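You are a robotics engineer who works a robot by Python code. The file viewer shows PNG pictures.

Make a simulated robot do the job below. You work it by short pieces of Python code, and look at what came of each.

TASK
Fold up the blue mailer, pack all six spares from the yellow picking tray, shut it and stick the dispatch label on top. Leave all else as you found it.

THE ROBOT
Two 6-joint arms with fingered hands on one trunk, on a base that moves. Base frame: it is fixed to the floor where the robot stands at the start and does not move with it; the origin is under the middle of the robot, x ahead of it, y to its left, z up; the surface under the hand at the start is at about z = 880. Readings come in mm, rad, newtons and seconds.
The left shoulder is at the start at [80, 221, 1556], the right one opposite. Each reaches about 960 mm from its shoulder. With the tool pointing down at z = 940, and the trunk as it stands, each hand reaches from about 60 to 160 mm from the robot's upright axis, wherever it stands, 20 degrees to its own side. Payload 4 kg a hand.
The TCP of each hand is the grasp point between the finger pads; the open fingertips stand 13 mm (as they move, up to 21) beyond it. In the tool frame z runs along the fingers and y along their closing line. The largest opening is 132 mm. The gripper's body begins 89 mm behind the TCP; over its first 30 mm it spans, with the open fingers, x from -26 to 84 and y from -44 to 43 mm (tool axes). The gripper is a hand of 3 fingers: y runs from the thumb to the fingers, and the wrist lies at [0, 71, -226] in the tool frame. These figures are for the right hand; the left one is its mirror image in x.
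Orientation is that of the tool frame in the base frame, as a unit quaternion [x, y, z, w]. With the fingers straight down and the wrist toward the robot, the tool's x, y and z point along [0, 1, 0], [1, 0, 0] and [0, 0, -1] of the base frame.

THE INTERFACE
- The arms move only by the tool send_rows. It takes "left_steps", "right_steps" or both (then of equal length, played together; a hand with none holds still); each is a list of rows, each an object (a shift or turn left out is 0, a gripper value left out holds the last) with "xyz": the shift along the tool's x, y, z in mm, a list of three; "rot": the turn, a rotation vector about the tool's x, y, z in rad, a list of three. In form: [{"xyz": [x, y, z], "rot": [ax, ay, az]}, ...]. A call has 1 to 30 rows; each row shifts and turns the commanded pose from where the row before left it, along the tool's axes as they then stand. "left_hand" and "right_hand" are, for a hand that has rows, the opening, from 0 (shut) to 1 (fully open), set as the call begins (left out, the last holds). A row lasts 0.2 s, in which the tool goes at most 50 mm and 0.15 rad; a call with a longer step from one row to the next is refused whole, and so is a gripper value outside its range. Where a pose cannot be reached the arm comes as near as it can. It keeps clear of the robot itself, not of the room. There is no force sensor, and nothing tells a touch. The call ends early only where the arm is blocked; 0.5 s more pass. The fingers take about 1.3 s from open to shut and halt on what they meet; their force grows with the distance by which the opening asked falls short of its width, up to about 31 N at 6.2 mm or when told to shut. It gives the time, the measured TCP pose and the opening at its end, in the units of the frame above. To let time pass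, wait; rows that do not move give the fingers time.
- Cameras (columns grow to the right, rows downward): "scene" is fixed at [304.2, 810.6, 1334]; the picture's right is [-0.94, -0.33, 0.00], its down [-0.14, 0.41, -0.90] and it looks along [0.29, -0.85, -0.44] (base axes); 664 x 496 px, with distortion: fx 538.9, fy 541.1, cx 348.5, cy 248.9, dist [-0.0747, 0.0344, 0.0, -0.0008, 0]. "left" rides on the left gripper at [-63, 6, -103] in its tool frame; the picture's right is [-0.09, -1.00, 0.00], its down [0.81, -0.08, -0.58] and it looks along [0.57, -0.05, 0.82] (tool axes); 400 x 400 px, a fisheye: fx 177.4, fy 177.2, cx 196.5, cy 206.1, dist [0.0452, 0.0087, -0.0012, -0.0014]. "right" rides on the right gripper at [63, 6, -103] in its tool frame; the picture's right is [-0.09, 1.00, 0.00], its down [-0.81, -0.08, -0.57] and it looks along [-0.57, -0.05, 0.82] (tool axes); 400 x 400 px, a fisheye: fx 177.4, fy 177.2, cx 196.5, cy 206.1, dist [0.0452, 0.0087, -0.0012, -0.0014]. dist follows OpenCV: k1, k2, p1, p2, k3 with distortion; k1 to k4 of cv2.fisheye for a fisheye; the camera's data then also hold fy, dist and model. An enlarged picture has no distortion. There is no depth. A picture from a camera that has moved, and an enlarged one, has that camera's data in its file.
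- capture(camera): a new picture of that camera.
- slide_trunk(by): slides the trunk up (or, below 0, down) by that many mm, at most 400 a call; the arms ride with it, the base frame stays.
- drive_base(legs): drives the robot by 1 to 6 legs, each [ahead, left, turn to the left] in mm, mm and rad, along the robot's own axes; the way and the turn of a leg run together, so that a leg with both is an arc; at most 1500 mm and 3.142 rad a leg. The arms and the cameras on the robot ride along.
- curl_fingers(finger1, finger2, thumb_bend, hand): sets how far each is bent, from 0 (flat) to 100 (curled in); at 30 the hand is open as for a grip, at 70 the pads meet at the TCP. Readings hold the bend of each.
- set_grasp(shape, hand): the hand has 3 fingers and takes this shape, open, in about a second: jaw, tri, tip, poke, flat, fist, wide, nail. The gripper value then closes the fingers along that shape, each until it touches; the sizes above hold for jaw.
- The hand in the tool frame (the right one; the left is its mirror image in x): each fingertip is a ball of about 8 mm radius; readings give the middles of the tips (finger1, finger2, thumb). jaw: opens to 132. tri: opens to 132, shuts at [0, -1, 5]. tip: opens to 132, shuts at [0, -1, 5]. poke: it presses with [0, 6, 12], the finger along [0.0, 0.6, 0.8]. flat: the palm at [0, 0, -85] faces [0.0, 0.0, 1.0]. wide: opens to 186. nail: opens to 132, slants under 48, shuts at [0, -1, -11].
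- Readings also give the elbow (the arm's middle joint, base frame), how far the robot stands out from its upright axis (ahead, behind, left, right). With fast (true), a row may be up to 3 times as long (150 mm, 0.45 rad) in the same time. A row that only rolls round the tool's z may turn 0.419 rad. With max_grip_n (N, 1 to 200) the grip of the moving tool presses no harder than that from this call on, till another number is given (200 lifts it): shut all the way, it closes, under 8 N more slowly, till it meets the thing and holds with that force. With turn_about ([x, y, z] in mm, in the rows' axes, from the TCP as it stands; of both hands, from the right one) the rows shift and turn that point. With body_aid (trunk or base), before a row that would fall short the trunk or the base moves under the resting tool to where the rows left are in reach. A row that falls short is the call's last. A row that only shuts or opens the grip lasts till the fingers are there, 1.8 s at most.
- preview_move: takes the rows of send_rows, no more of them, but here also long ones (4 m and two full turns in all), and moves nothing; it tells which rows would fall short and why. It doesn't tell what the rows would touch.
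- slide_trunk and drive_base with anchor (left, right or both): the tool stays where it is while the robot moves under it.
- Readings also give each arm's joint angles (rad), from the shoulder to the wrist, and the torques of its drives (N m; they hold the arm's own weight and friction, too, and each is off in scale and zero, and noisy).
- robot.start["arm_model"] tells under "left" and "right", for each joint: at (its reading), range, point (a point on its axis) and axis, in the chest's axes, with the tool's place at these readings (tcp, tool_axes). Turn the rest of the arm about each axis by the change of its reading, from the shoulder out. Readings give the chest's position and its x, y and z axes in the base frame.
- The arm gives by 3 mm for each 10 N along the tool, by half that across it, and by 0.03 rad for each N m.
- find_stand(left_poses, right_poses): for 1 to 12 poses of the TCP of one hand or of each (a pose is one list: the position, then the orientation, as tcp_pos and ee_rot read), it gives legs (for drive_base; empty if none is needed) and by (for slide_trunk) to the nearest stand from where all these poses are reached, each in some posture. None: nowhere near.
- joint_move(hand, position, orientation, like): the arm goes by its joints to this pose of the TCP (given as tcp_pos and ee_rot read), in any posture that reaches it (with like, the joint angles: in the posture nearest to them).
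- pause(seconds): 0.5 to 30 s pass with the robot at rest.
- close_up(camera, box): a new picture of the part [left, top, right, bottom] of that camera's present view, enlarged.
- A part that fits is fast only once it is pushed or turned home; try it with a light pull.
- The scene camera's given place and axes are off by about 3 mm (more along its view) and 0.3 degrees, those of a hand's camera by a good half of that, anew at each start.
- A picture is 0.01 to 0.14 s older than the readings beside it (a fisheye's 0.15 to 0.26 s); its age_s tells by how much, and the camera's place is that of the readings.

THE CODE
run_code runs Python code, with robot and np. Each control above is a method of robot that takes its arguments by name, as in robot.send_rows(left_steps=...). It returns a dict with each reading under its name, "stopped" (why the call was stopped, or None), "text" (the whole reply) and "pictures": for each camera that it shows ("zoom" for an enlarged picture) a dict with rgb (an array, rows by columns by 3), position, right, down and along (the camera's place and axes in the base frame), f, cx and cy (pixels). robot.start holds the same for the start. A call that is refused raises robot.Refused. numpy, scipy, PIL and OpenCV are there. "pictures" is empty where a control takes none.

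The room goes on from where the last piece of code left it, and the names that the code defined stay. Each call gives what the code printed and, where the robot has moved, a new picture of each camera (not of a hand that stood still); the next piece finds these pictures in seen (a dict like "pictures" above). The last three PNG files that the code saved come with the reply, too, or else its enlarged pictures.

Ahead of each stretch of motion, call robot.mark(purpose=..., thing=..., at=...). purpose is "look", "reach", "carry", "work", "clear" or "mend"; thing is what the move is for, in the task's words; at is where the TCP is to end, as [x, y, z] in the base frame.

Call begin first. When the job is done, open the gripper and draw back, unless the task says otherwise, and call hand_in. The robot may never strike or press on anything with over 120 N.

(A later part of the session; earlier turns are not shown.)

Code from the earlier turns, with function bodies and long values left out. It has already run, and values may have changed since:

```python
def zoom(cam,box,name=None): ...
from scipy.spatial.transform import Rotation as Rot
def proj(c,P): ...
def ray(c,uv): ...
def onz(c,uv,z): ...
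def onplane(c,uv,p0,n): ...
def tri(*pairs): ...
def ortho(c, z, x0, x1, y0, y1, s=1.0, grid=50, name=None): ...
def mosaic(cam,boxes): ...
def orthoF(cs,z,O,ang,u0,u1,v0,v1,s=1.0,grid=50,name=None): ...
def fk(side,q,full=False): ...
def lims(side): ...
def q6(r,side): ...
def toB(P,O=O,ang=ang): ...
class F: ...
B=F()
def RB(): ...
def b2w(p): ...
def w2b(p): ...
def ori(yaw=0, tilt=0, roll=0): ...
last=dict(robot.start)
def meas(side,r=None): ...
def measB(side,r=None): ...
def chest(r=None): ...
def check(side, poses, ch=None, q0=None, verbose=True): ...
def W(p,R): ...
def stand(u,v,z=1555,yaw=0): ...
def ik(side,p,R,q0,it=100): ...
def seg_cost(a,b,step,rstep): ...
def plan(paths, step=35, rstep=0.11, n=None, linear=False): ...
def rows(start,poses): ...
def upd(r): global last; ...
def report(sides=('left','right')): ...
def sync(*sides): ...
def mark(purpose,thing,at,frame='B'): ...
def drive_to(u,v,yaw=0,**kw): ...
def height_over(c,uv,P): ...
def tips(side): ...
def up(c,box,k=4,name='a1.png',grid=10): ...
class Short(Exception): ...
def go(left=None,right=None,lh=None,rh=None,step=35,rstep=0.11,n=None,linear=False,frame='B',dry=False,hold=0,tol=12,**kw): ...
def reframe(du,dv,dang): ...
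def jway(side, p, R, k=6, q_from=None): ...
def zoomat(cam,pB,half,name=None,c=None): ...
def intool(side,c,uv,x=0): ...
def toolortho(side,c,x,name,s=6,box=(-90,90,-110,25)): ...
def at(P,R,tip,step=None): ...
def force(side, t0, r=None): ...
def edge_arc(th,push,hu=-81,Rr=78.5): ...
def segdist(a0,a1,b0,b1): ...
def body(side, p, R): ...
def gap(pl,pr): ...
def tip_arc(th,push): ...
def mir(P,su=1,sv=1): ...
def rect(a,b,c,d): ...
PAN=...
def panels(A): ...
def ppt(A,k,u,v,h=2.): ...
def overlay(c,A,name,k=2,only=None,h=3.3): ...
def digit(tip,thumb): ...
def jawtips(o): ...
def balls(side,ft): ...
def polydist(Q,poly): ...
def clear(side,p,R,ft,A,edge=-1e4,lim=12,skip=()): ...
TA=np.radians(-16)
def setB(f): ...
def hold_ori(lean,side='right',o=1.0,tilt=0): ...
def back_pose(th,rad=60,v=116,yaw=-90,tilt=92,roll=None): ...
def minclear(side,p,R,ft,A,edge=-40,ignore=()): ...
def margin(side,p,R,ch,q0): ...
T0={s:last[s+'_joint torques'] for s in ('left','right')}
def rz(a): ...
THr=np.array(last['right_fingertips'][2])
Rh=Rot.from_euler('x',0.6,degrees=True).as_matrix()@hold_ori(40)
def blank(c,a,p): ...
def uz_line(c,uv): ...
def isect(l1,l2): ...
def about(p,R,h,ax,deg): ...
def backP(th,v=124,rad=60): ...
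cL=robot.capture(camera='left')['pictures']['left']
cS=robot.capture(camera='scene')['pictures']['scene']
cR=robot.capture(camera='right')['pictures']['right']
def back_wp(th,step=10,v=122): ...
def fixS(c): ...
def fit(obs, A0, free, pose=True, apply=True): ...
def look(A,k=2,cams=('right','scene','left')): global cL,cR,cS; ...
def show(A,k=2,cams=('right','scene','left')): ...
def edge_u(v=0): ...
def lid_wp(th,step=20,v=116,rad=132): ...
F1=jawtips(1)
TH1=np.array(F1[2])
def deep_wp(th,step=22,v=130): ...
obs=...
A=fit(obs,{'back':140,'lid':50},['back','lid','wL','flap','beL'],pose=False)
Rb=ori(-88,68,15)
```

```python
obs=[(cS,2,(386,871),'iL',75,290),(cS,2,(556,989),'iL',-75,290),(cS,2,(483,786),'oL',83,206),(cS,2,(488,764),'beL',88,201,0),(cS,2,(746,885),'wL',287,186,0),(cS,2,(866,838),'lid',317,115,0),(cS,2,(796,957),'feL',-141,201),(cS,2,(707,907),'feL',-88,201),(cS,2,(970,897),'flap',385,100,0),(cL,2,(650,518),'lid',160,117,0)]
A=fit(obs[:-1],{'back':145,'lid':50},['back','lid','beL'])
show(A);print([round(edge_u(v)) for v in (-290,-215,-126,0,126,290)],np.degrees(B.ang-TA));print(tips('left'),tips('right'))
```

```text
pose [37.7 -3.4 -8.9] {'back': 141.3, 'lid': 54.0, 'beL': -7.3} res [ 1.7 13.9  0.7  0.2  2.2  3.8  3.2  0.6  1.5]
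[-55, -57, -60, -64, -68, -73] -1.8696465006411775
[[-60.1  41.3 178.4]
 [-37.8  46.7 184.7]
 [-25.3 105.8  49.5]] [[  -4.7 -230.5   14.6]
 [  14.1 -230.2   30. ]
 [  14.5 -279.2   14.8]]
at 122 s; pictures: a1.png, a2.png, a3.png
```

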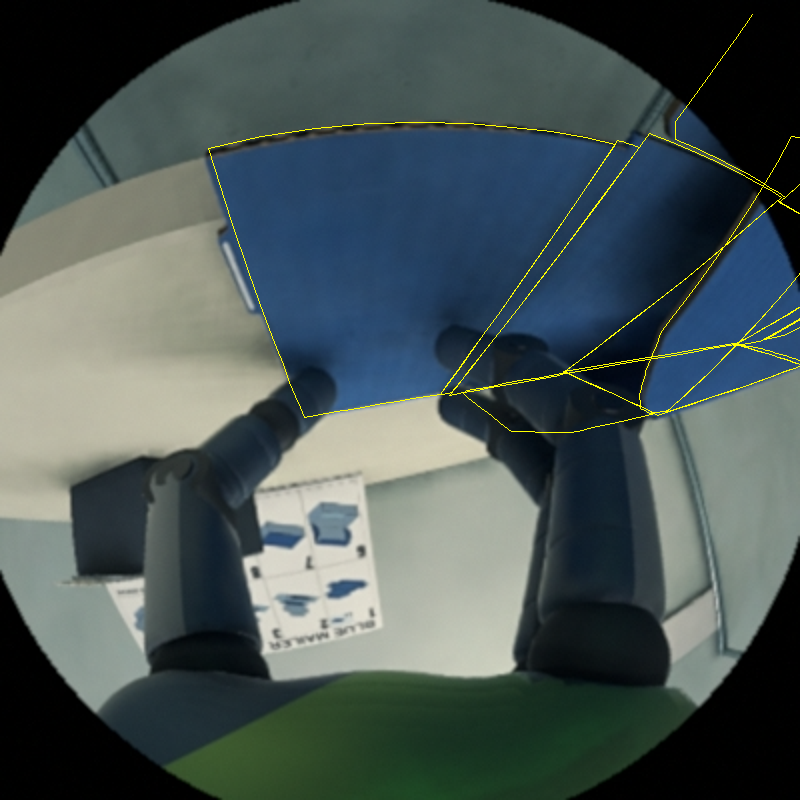

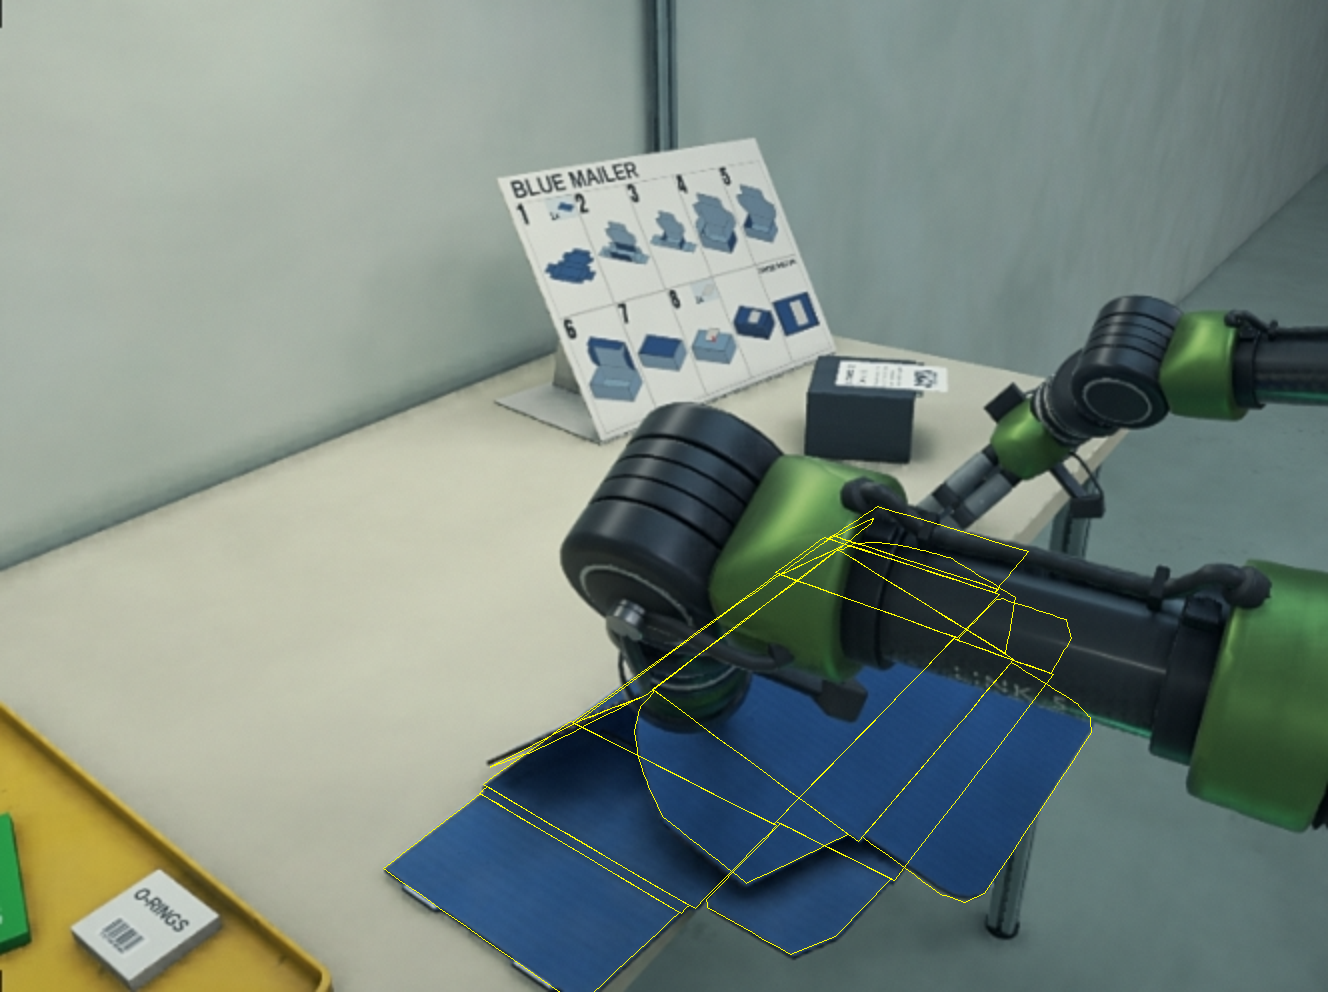

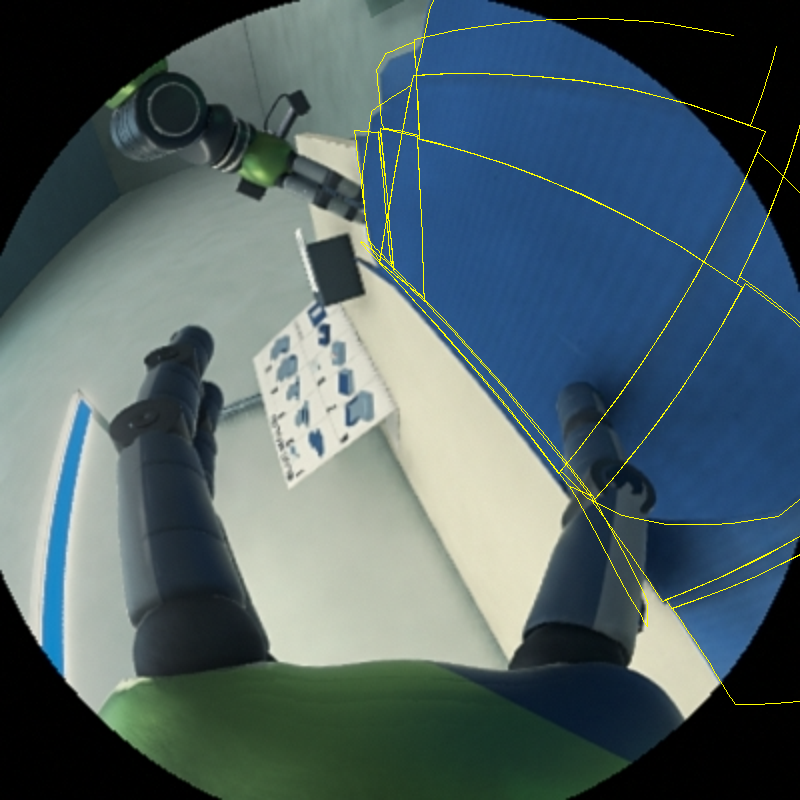

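```python
mark('clear','blue mailer: back wall',deep_wp(62)[0])
w=[at([-30,112,72],ori(-93,72,17),TH1,15)]+[deep_wp(t,28,v) for t,v in ((135,124),(120,130),(100,132),(80,132),(60,132))]
r=go(left=w,hold=1)
look({'back':56,'lid':25},cams=('left','scene'))
```

```text
left margin 0.21 (joint 2, row 11) err 0.185 maxstep 0.37 end [0.26, 0.86, 0.24, 1.04, -1.46, -2.53]
Traceback (most recent call last):
  File "code86", line 4, in <module>
    r=go(left=w,hold=1)
  File "code17", line 17, in go
    if 'would fall short' in pv: raise Short(pv)
                                 ^^^^^^^^^^^^^^^
Short: left hand would fall short: row 12, 13 (row 12: the arm is stretched; short by 7.0 mm and 0.017 rad; the last pose is in reach with the trunk moved by -200.0 mm; with body_aid the robot looks for a place from which the rows are in reach)
left fingertips at the last pose, as now bent (base frame): [[626.0, 315.0, 1147.0], [647.0, 306.0, 1154.0], [664.0, 265.0, 1014.0]]
at 122 s; pictures: scene
```

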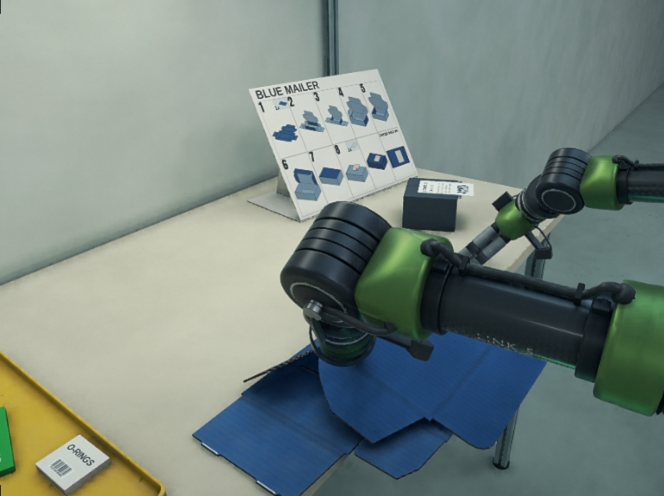

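```python
w=[at([-30,112,72],ori(-93,72,17),TH1,15)]+[deep_wp(t,28,v) for t,v in ((135,124),(120,130),(100,134))]+[at(backP(80,140,160),ori(-94,94,20),TH1,25),at(backP(68,175,155),ori(-86,92,20),TH1,22),at(backP(66,222,155),ori(-82,90,20),TH1,22)]
r=go(left=w,hold=2)
look({'back':56,'lid':25},cams=('left','scene'))
```

```text
left margin 0.23 (joint 4, row 7) err 0.000 maxstep 0.18 end [0.41, 0.46, 0.98, 0.92, -1.51, -2.12]
rows 17
  left B [127.5 225.4 210.1] err [0.7 3.  0.1] rot [-0.1 -0.1  0.3] grip 132.1 bend [30.0, 30.0, 30.0] t 126.1
at 126 s; pictures: scene, left, a1.png, a2.png
```

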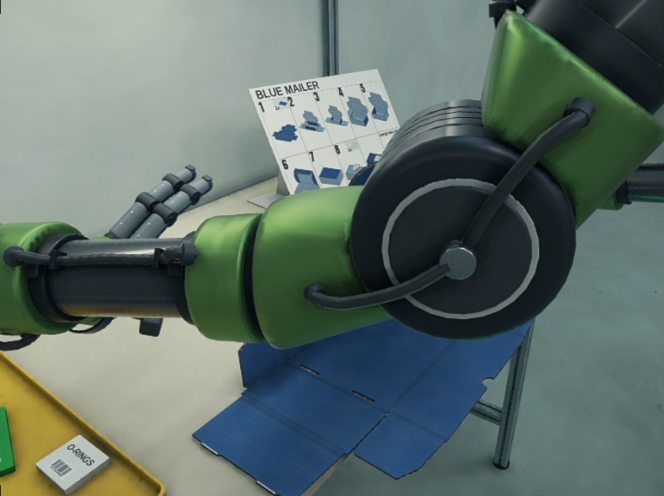

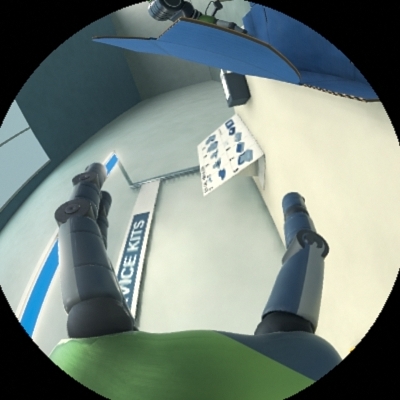

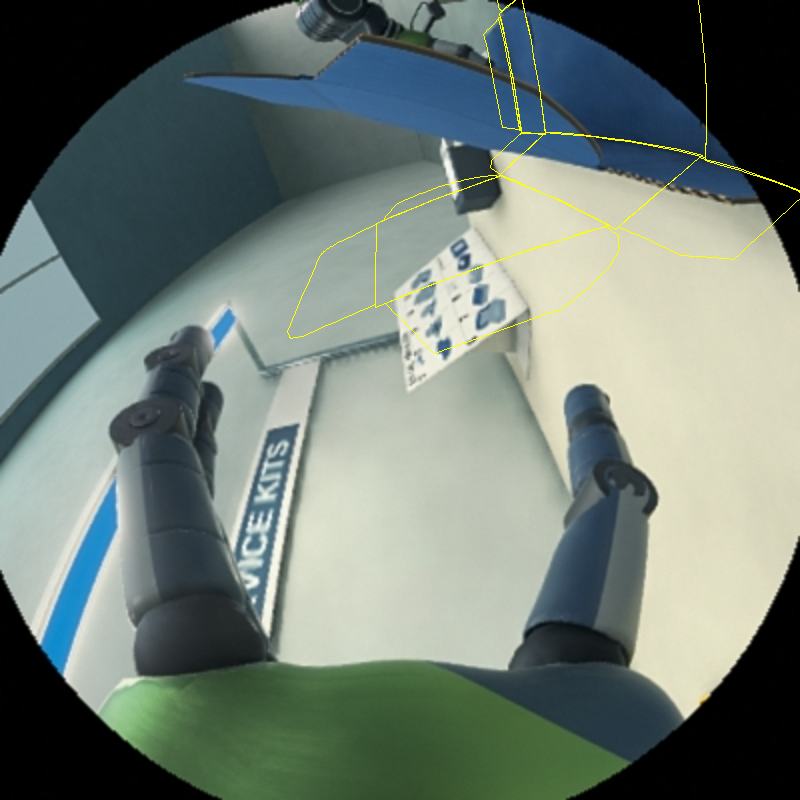

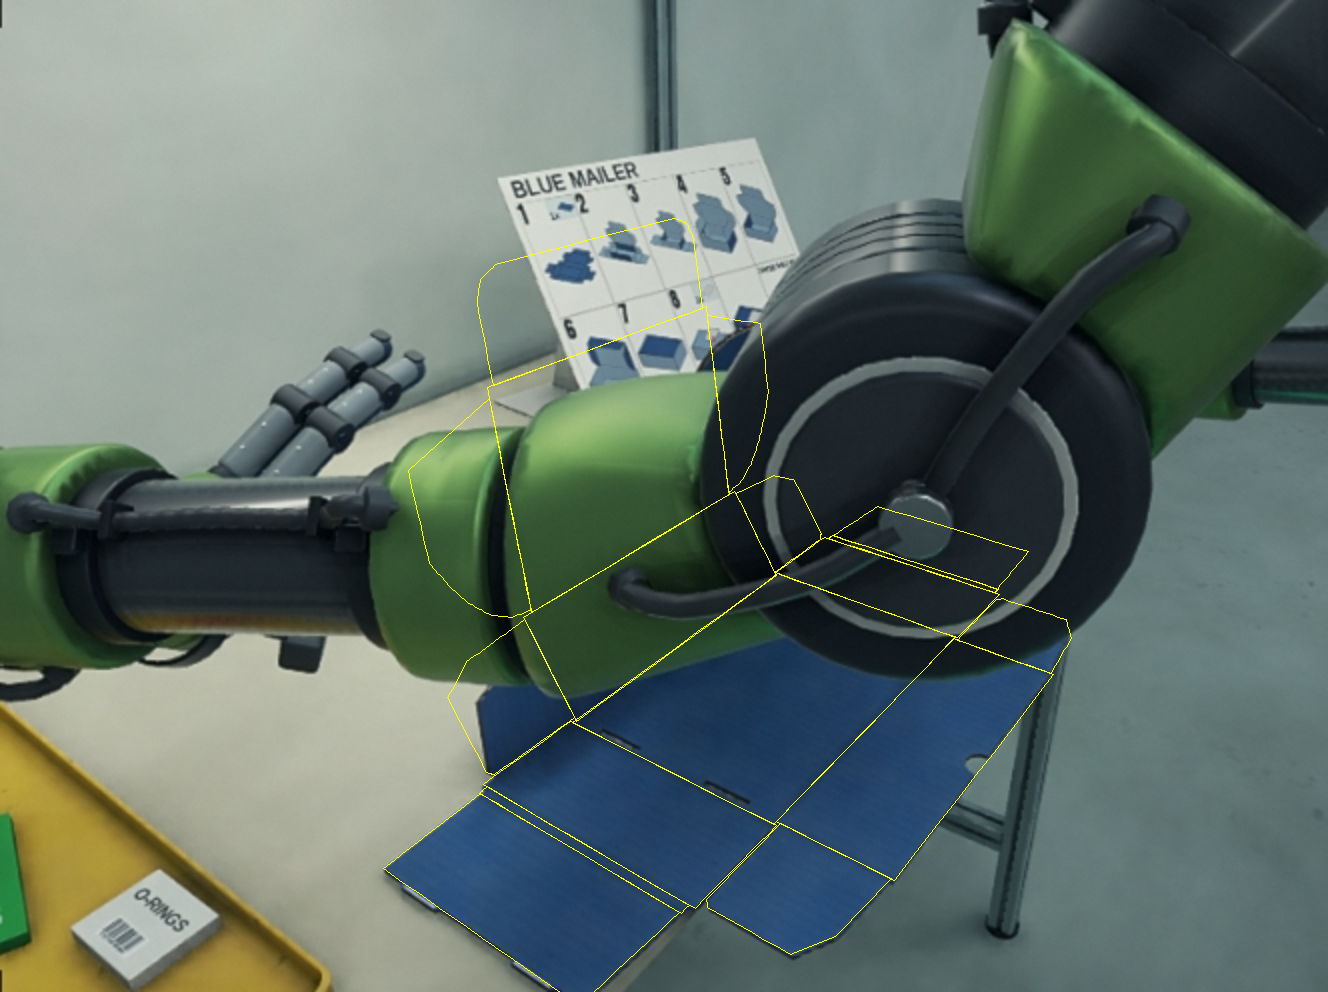

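```python
obs=[(cL,2,(186,77),'flap',385,100,1.5),(cL,2,(314,78),'lid',317,115,1.5),(cL,2,(361,37),'wL',287,186,1.5),(cL,2,(604,168),'lid',160,117,1.5),(cL,2,(758,202),'beL',141,201,1.5),(cS,2,(478,700),'beL',141,201,1.5),(cS,2,(486,768),'beL',88,201,1.5)]
A=fit(obs,{'back':87,'lid':28},['back','lid','beL','wL','flap'],pose=False)
look(A)
```

```text
pose [0. 0. 0.] {'back': 86.4, 'lid': 31.7, 'beL': -1.7, 'wL': 6.7, 'flap': 0.0} res [ 2.9  4.2  1.   7.  11.9  1.8  2.8]
at 126 s; pictures: a1.png, a2.png, a3.png
```

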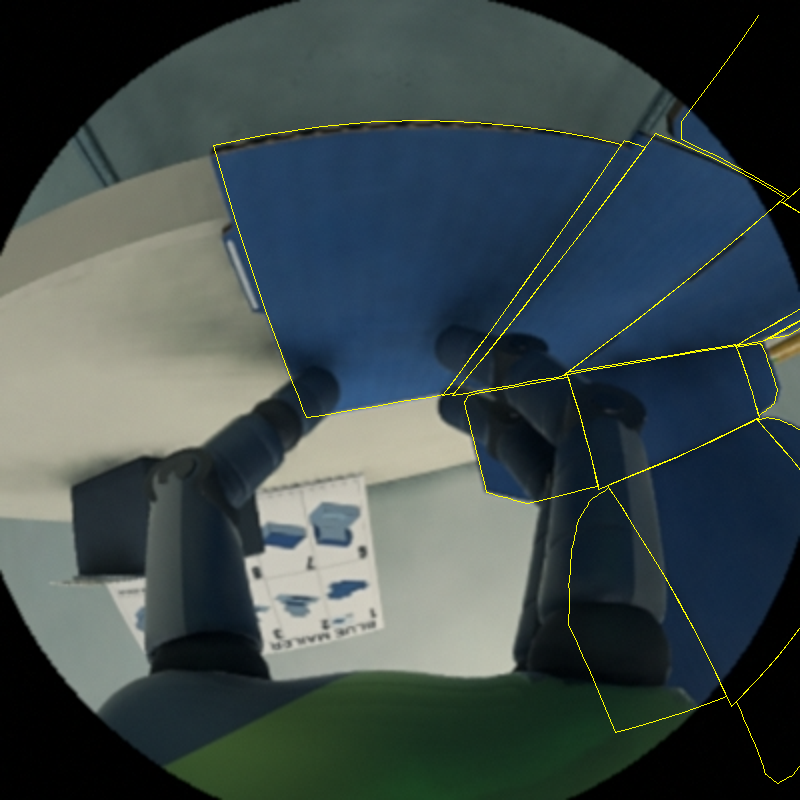

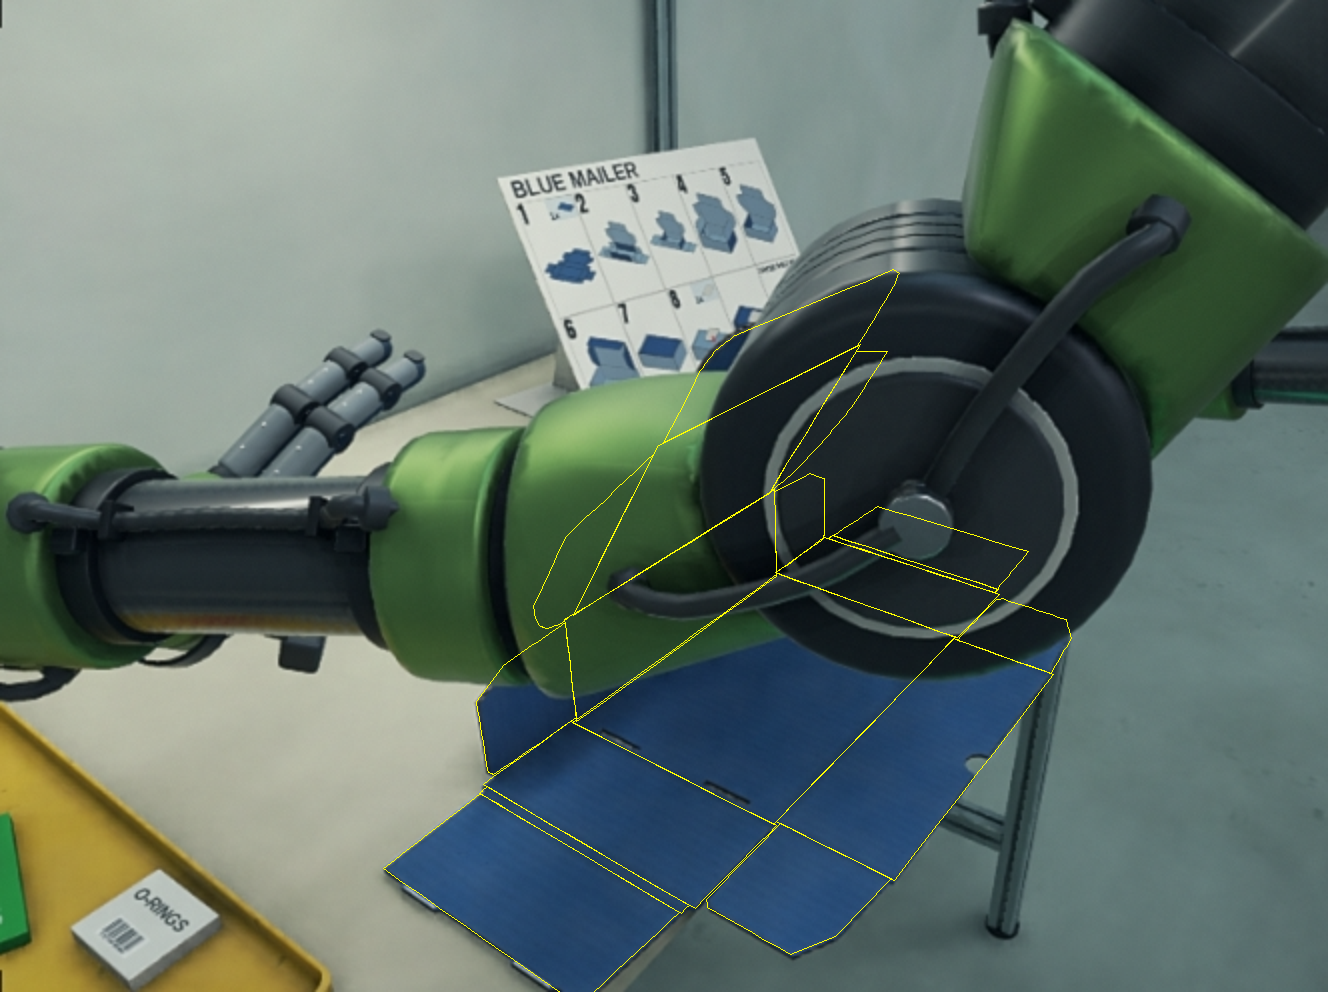

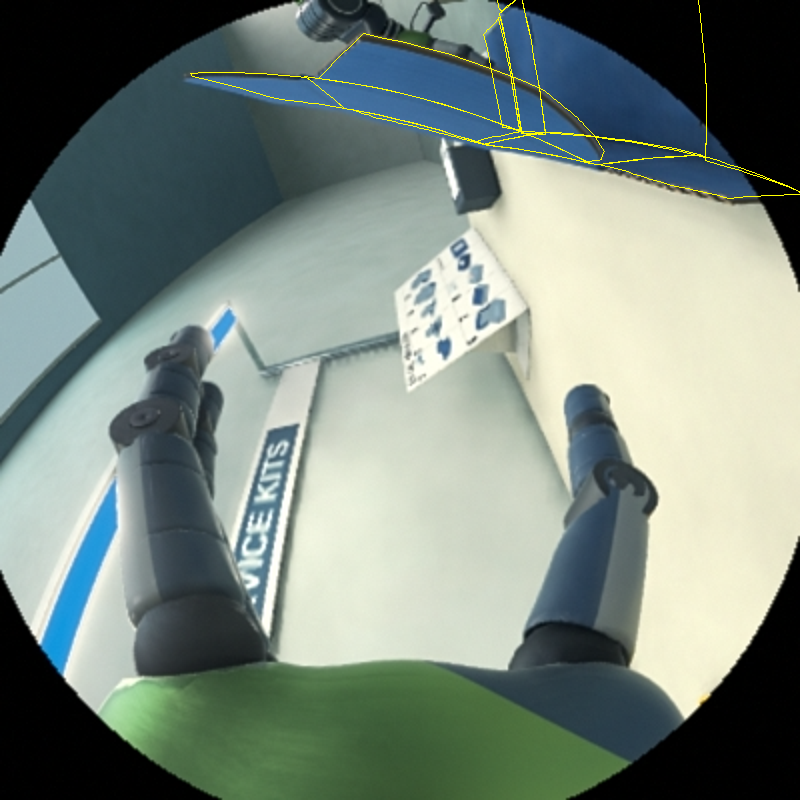

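```python
A={'back':84,'lid':33,'wL':7}
Pt=np.array(backP(83,122,62))
w=[at([130,232,110],ori(-84,96,32),TH1),at(Pt+[8,108,0],ori(-86,100,44),TH1),at(Pt+[5,50,0],ori(-86,102,45),TH1,25),at(Pt,ori(-86,102,44),TH1,20)]
for x in w: print(clear('left',*x[:2],F1,A,-64,lim=12))
for rl,ld in ((30,28),(15,12),(5,0),(-5,-12),(-10,-18)):
    x=at(Pt,ori(-84,102,rl),TH1);m,q=margin('left',*x,chest(),q6(last,'left'))
    print(rl,ld,round(m,2),clear('left',*x,F1,{'back':83,'lid':ld},-64,lim=12))
P=go(left=w,dry=True)
```

```text
th1-beL:-1 th2-beL:0
th0-beL:-10 th1-beL:-10 th2-beL:-6 th2-back:1 f10-wL:9 f11-wL:9
30 28 0.29 th1-beL:-10 th0-beL:-9 th2-beL:-7 th2-back:0 f11-wL:2 f12-wL:3
15 12 0.17 th0-beL:-11 th1-beL:-10 th2-beL:-6 f11-wL:-1 th2-back:0 f12-wL:1
5 0 -1 th0-beL:-11 th1-beL:-10 th2-beL:-5 th2-back:0 f11-wL:0 f12-wL:2
-5 -12 -1 th0-beL:-9 th1-beL:-8 th2-beL:-4 th2-back:0 f11-wL:1 f12-wL:3
-10 -18 -1 th0-beL:-8 th1-beL:-7 th2-beL:-3 th2-back:0 f11-wL:2 f12-wL:4
left margin -0.14 (joint 5, row 6) err 0.113 maxstep 0.41 end [0.32, 0.42, 0.57, 1.32, -1.32, -2.93]
rows 10 left hand would fall short: row 5 (row 5: joint 6 at its end (1 is at the shoulder); short by 16.0 mm and 0.07 rad; another posture of the arm reaches the last pose; with body_aid the robot looks for a place from which the rows are in reach)
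left fingertips at the last pose, as now bent (base frame): [[496.0, 330.0, 1039.0], [513.0, 326.0, 1056.0], [596.0, 276.0, 943.0]]
at 126 s; pictures: scene
```

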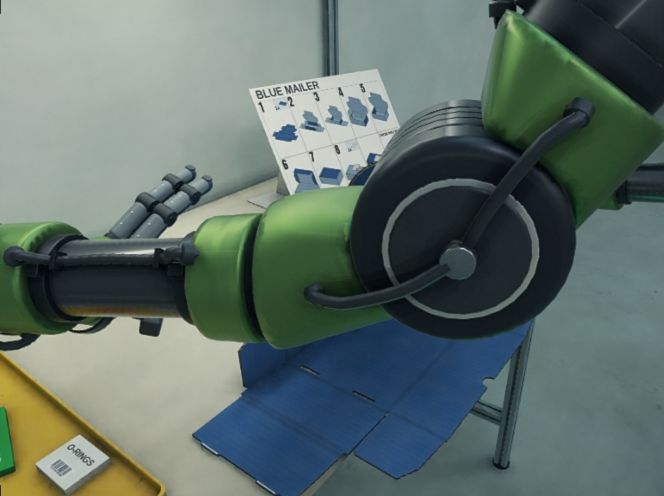

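```python
w=[at([130,232,110],ori(-84,86,32),TH1),at(Pt+[14,108,0],ori(-88,84,44),TH1),at(Pt+[10,50,0],ori(-90,84,45),TH1,25),at(Pt+[2,0,0],ori(-92,84,44),TH1,20)]
for x in w: print(clear('left',*x[:2],F1,A,-64,lim=12))
for rl,ld in ((30,28),(15,12),(5,0),(-5,-12),(-10,-18)):
    x=at(Pt,ori(-90,84,rl),TH1);m,q=margin('left',*x,chest(),q6(last,'left'))
    print(rl,ld,round(m,2),clear('left',*x,F1,{'back':83,'lid':ld},-64,lim=12),(x[0]+np.array(F1)@x[1].T)[:2].ravel())
P=go(left=w,dry=True)
```

```text
th1-beL:1 th2-beL:2 f11-wL:5 f12-wL:7
th1-beL:-10 th2-beL:-7 th0-beL:-2 f10-wL:0 th2-back:2 f11-wL:8
30 28 0.7 th1-beL:-10 th2-beL:-9 f10-wL:-6 f11-wL:-3 th2-back:-1 f12-wL:0 [ 34.3 105.4 196.7  13.5 105.4 184.7]
15 12 0.59 f10-wL:-9 th1-beL:-7 th2-beL:-6 f11-wL:-6 f12-wL:-3 f12-lid:-2 [ 71.2 105.4 208.6  48.  105.4 202.4]
5 0 0.51 f10-wL:-8 f11-wL:-5 th1-beL:-4 th2-beL:-4 f12-wL:-2 f12-lid:-1 [ 97.  105.4 211.   73.1 105.4 208.9]
-5 -12 0.36 f10-wL:-7 f11-wL:-4 th1-beL:-2 th2-beL:-1 th2-back:0 f12-wL:0 [122.9 105.4 208.9  98.9 105.4 211. ]
-10 -18 0.2 f10-wL:-7 f11-wL:-3 th1-beL:-1 th2-back:0 th2-beL:0 f12-wL:1 [135.5 105.4 206.2 111.9 105.4 210.4]
left margin 0.29 (joint 5, row 4) err 0.000 maxstep 0.19 end [0.26, 0.17, 1.13, 1.08, -1.18, -2.61]
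rows 9 every row is in reach
left fingertips at the last pose, as now bent (base frame): [[487.0, 296.0, 1041.0], [504.0, 291.0, 1057.0], [598.0, 275.0, 943.0]]
at 126 s; pictures: scene
```

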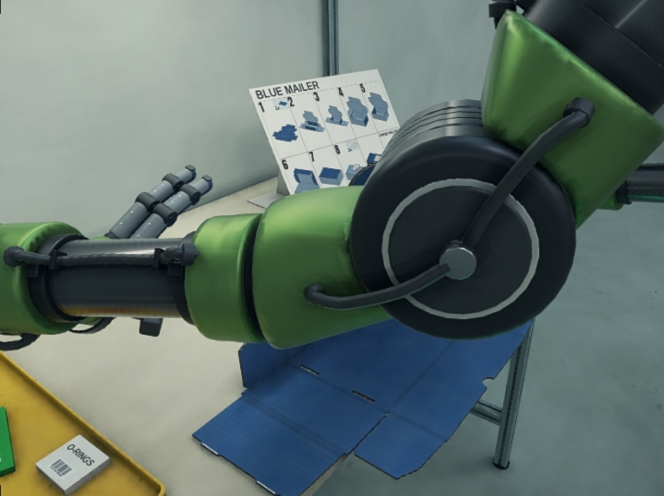

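```python
w=[at([130,234,110],ori(-84,86,34),TH1),at(Pt+[16,112,0],ori(-88,82,50),TH1),at(Pt+[13,55,0],ori(-90,82,50),TH1,25),at(Pt+[6,0,0],ori(-92,84,42),TH1,20),
   at(Pt+[2,0,0],ori(-93,84,25),TH1),at(Pt,ori(-92,84,8),TH1),at(Pt,ori(-90,84,-6),TH1)]
mark('work','blue mailer: straighten the lid',w[-1][0])
sync('left')
r=go(left=w,hold=2)
look({'back':83,'lid':-13},cams=('left','scene','right'))
```

```text
left margin 0.18 (joint 5, row 4) err 0.000 maxstep 0.19 end [0.19, 0.55, 0.69, 0.72, -1.55, -1.88]
rows 20
  left B [106.  115.5 138.2] err [ 0.2 -2.7  1.4] rot [ 0.3 -0.4  0. ] grip 130.8 bend [30.0, 30.0, 31.0] t 130.6
at 131 s; pictures: scene, left, a1.png, a2.png, a3.png
```

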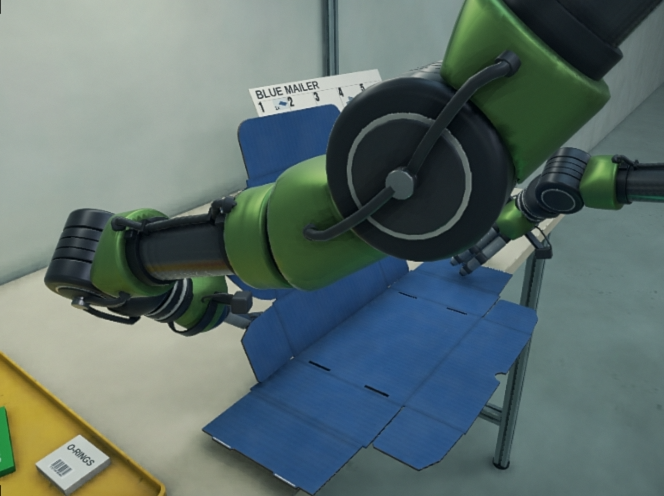

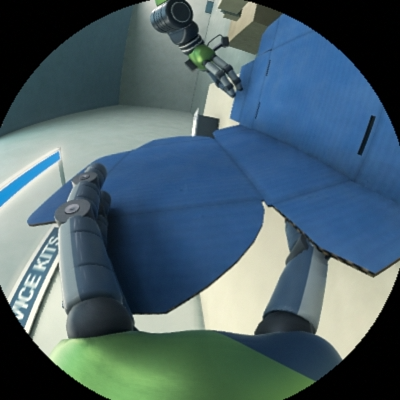

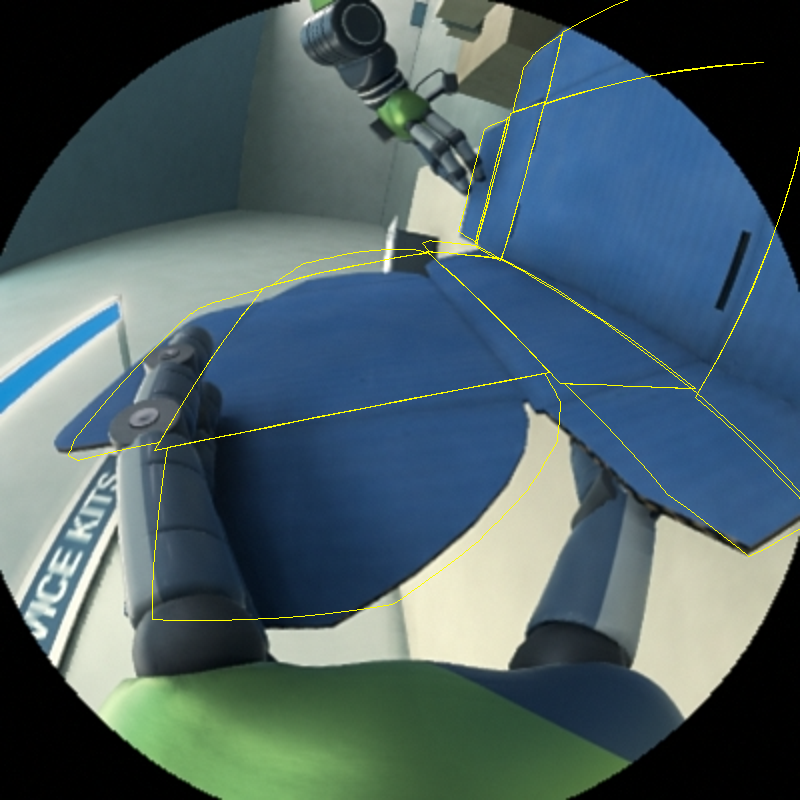

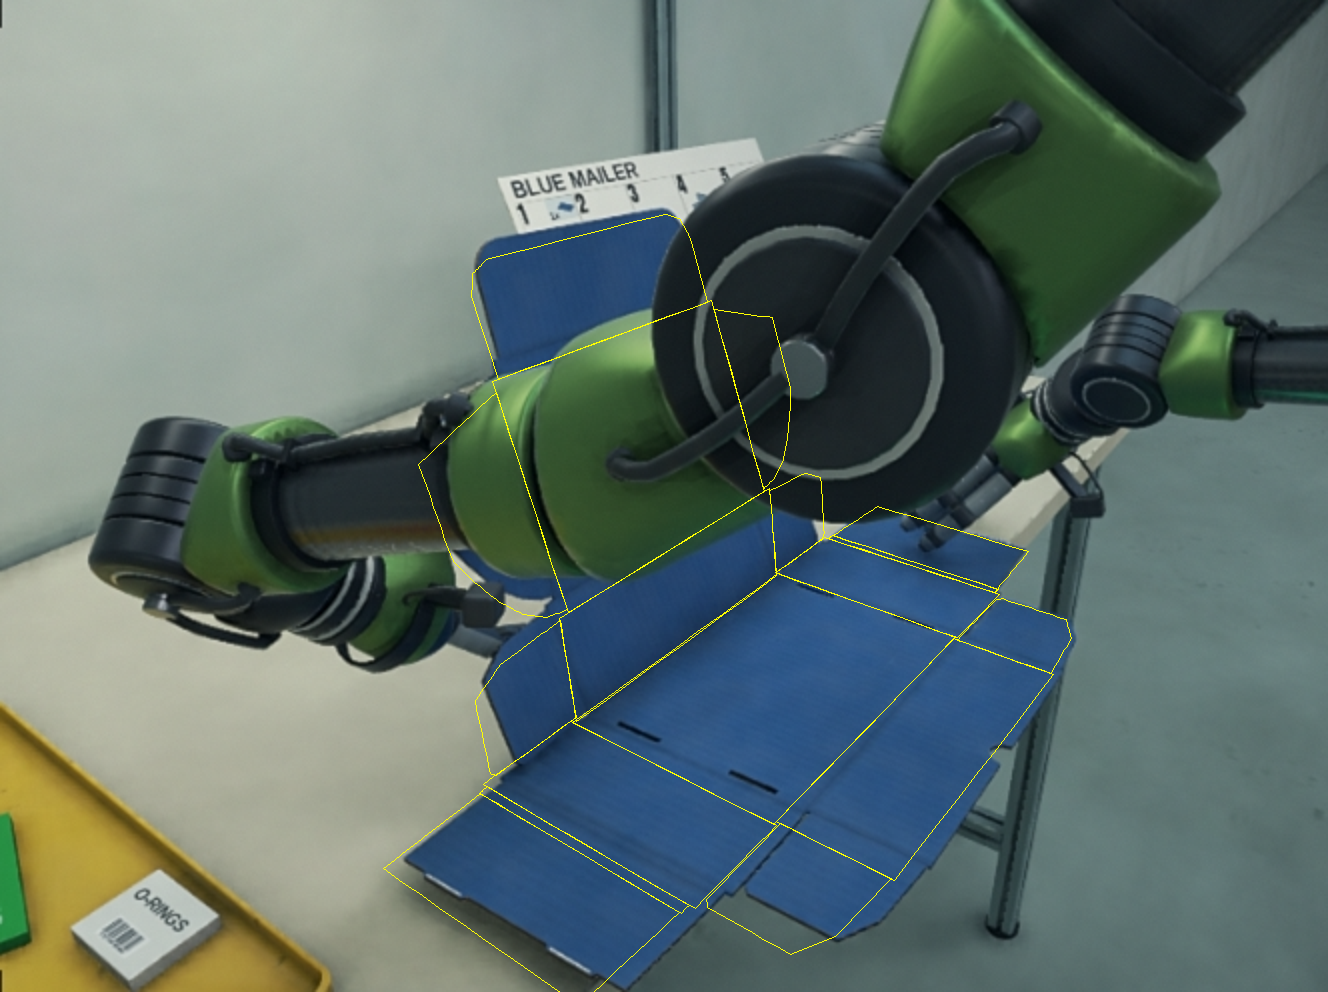

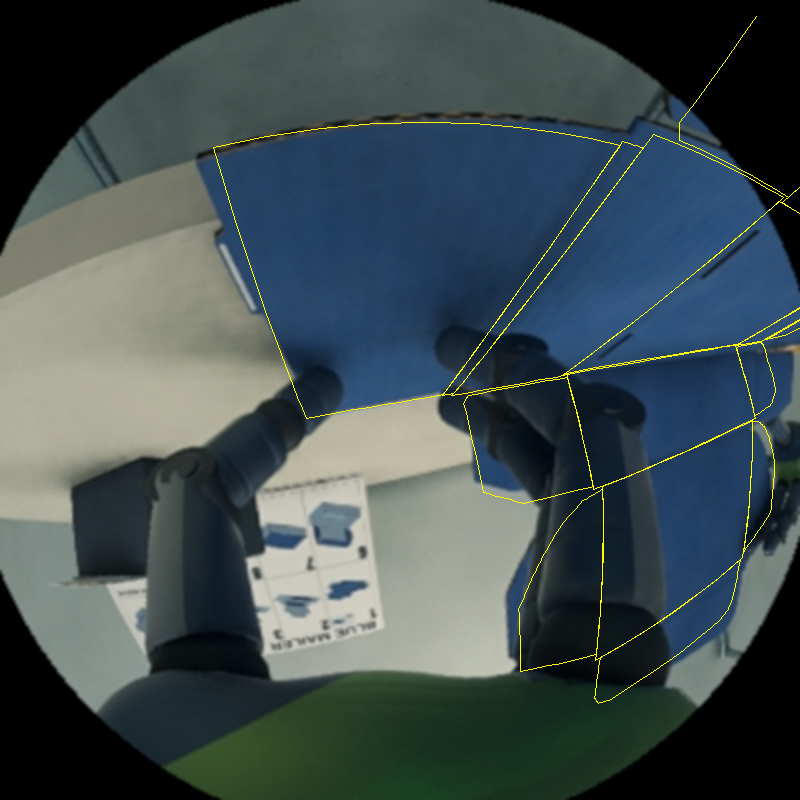

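```python
def panels(A):
    T={}
    for k,(poly,par,hp,ax) in PAN.items():
        if par is None:
            R=Rot.from_rotvec(np.radians(A.get('base',0))*np.array([0,-1,0])).as_matrix();h=np.array([A.get('pivot',-40),0,0]);t=h-R@h+A.get('shift',np.zeros(3))
            Q=Rot.from_euler('x',A.get('roll',0),degrees=True).as_matrix();h=np.array([0,-126*np.sign(A.get('roll',0)),0])
            T[k]=(Q@R,Q@(t-h)+h);continue
        Rp,tp=T[par];h=np.array([*hp,2.]);R=Rot.from_rotvec(np.radians(A.get(k,0))*np.array([*ax,0.])).as_matrix()
        T[k]=(Rp@R,Rp@(h-R@h)+tp)
    return T
obs=[(cS,2,(404,861),'iL',75,290),(cS,2,(626,988),'iL',-75,290),(cS,2,(747,894),'feL',-88,201),(cS,2,(839,939),'feL',-141,201),(cS,2,(619,723),'base',59,120.5),(cS,2,(776,792),'base',-59,120.5),(cS,2,(482,653),'beL',141,201),(cS,2,(513,759),'beL',88,201),(cS,2,(484,243),'flap',385,100),(cS,2,(668,208),'flap',385,-100),
(cL,2,(527,402),'lid',160,117),(cL,2,(750,546),'beL',141,201),(cL,2,(56,447),'flap',385,100),(cL,2,(747,232),'base',26,120.5),(cL,2,(720,309),'base',59,120.5),(cL,2,(332,625),'wL',227,186),(cR,2,(197,157),'iR',-75,-290)]
A=fit(obs,{'back':70,'lid':0,'roll':2},['back','lid','beL','wL','roll'])
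print(tips('left'))
```

```text
pose [-9.1  1.9  3.6] {'back': 63.0, 'lid': 10.3, 'roll': 3.9, 'beL': 6.9, 'wL': -6.8} res [ 1.9  0.2  2.2  3.   1.7  1.  16.3  1.9  4.6  7.8  0.9  0.5  5.3  1.4  1.3  0.5  4.3]
[[116.6  91.6 212.2]
 [139.9  92.  209.9]
 [115.2 111.3  64.1]]
at 131 s; pictures: none, as the robot has not moved
```

```python
Pt=np.array(backP(80,122,62))
r=go(left=[at([114,114,63],ori(-94,84,12),TH1),at([110,119,62],ori(-95,84,32),TH1),at([108,121,62],ori(-96,83,47),TH1)],hold=2)
look({'back':80,'lid':22},cams=('left','scene'))
```

```text
left margin 0.33 (joint 5, row 8) err 0.000 maxstep 0.13 end [0.29, 0.13, 1.16, 1.11, -1.17, -2.67]
rows 11
  left B [ 51.  120.3 114.1] err [-2.1 -1.3  1.1] rot [ 0.1 -0.   0.1] grip 132.0 bend [30.0, 29.0, 30.0] t 133.0
at 133 s; pictures: scene, left, a1.png, a2.png
```

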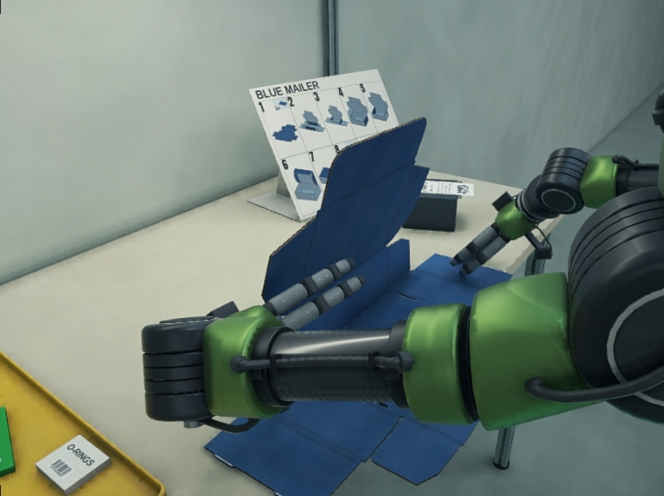

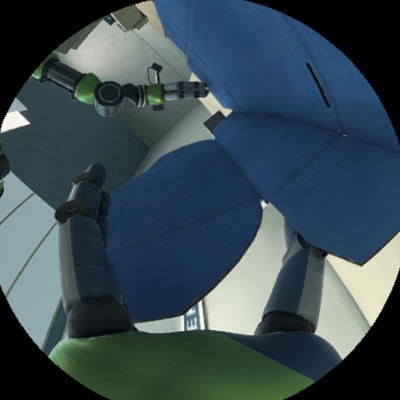

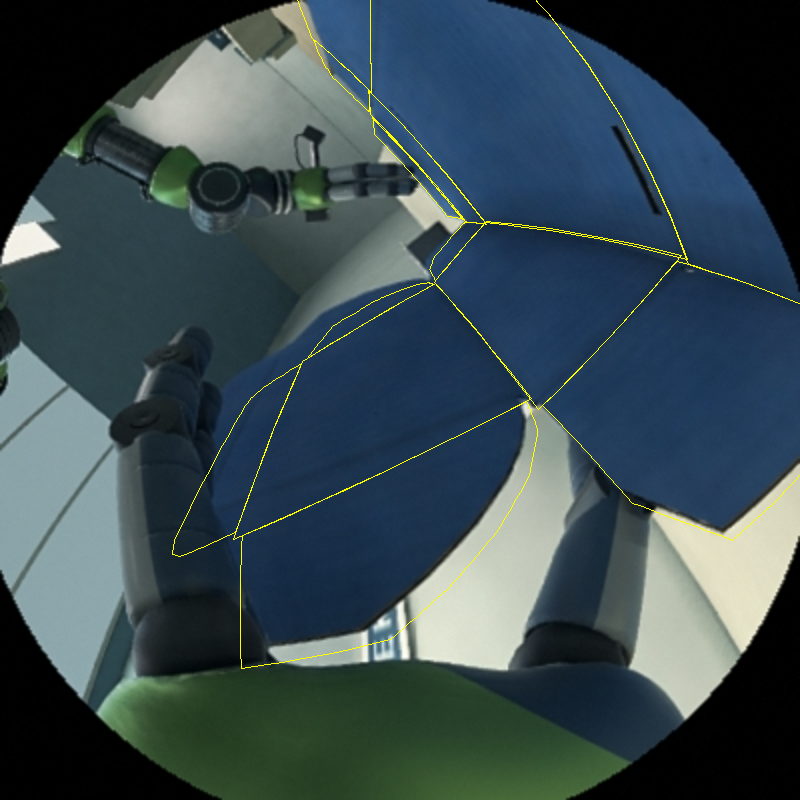

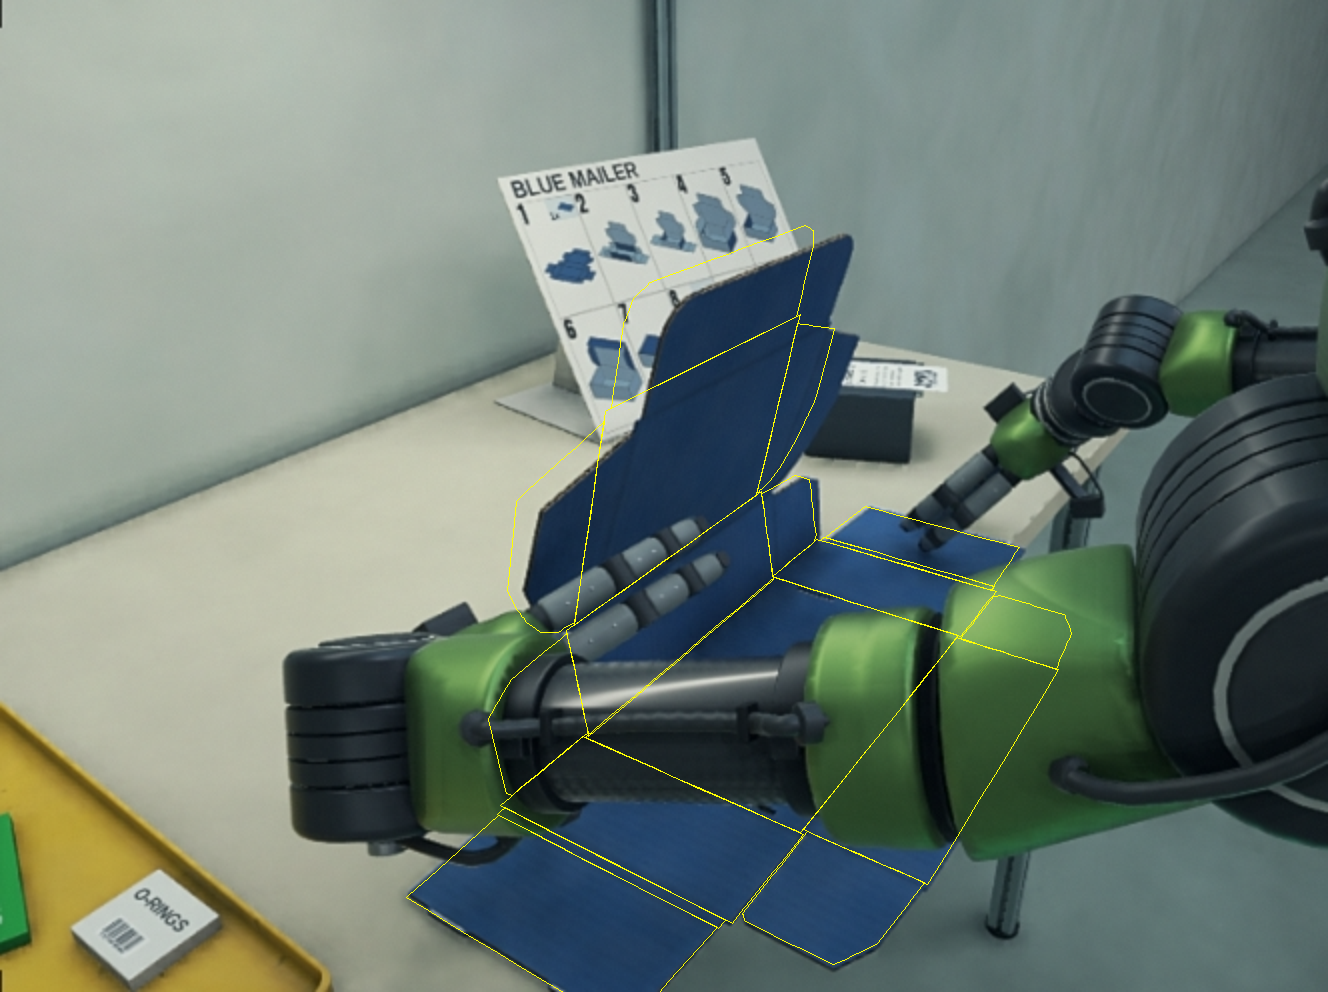

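```python
pr,Rr=measB('right');print(pr,[round(edge_u(v)) for v in (-290,0,290)])
hp=at([22,-85,11],Rh,THr)[0]
mark('reach','blue mailer: hold the base',hp)
r=go(right=[(pr+[-2,0,20],Rr,15)],tol=16)
wr=[(pr+[-6,50,32],Rr),(hp+[-8,-40,34],Rh),(hp+[0,0,12],Rh,15)]
P=go(right=wr,dry=True)
print([clear('right',w2b(p),RB().T@R,F1,{'back':81,'lid':30},-52,lim=10) for p,R in P['right']],[gap(meas('left'),x)[0] for x in P['right']])
r=go(right=wr,rh=1.0)
sync('right');T0['right']=last['right_joint torques'];print(tips('right'))
r=go(right=[at([22,-85,2],Rh,THr,7)],tol=16,hold=1)
print(tips('right'),force('right',T0['right']))
```

```text
[  -0.7 -256.8   21.9] [-64, -55, -46]
right margin 0.82 (joint 2, row 2) err 0.000 maxstep 0.04 end [0.11, -0.31, 1.74, -0.57, -0.78, -1.26]
rows 3
  right B [  -0.6 -256.1   44.1] err [2.1 0.7 2.2] rot [0.3 0.2 0.1] grip 33.5 bend [60.0, 60.0, 60.0] t 134.2
right margin 0.45 (joint 4, row 7) err 0.000 maxstep 0.17 end [-0.77, 0.04, 1.36, -0.88, -1.55, -0.41]
rows 10 every row is in reach
right fingertips at the last pose, as now bent (base frame): [[480.0, 203.0, 902.0], [497.0, 197.0, 917.0], [473.0, 152.0, 907.0]]
['', '', '', '', '', '', '', '', '', ''] [300, 269, 234, 196, 160, 130, 110, 96, 86, 82]
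right margin 0.45 (joint 4, row 7) err 0.000 maxstep 0.17 end [-0.77, 0.04, 1.36, -0.88, -1.55, -0.41]
rows 10
  right B [ 26.4 -10.5  30.8] err [ 2.3 -0.   0.3] rot [ 0.2 -0.2 -0. ] grip 131.5 bend [30.0, 30.0, 30.0] t 136.9
[[ 25.4  63.8  24.9]
 [ 43.3  62.5  39.9]
 [ 24.2 -85.   22.4]]
right margin 0.48 (joint 4, row 0) err 0.000 maxstep 0.02 end [-0.77, 0.05, 1.28, -0.88, -1.5, -0.36]
rows 5
  right B [24.4 -8.7 18.4] err [0.3 1.7 8.9] rot [-0.9 -0.3  0.3] grip 131.6 bend [30.0, 30.0, 30.0] t 138.3
[[ 22.9  65.4  11.1]
 [ 40.8  64.5  26.2]
 [ 22.  -84.2  11.8]] [-0.4 -0.4 21.9]
at 138 s; pictures: scene, right
```

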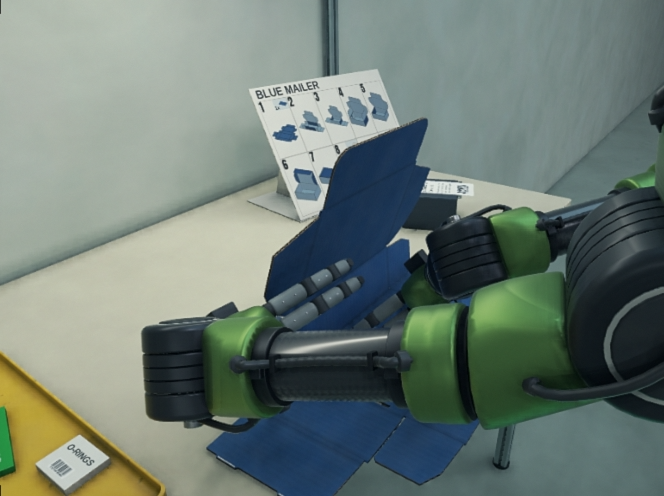

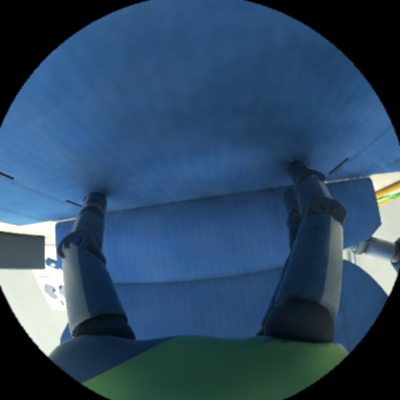

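```python
Pt=np.array(backP(93,121,62));print(Pt)
for rl,ld in ((-8,-22),(-14,-28)): print(clear('left',*at(Pt,ori(-91,84,rl),TH1),F1,{'back':93,'lid':ld},-55,lim=8))
w=[at(Pt+[12,0,0],ori(-96,84,28),TH1),at(Pt+[3,0,0],ori(-94,84,8),TH1),at(Pt,ori(-91,84,-12),TH1)]
mark('work','blue mailer: straighten the lid',w[-1][0])
T0['left']=last['left_joint torques']
r=go(left=w,hold=2)
print(force('left',T0['left']))
look({'back':92,'lid':-25},cams=('left','scene'))
```

```text
[ 87.2 121.   64.4]
f10-wL:-11 f11-wL:-10 f12-wL:-9 f12-lid:-8 th2-back:0 th2-beL:0
f10-wL:-10 f11-wL:-10 f12-wL:-9 f12-lid:-8 th2-back:0 th2-beL:0
left margin 0.35 (joint 4, row 9) err 0.000 maxstep 0.12 end [0.21, 0.46, 0.84, 0.71, -1.65, -1.75]
rows 12
  left B [103.3 115.6 136.4] err [ 0.6 -1.3 -1.2] rot [ 0.4 -0.5  0.3] grip 131.1 bend [30.0, 30.0, 30.0] t 141.3
[ 3.7 -2.  -5.4]
at 141 s; pictures: scene, left, a1.png, a2.png
```

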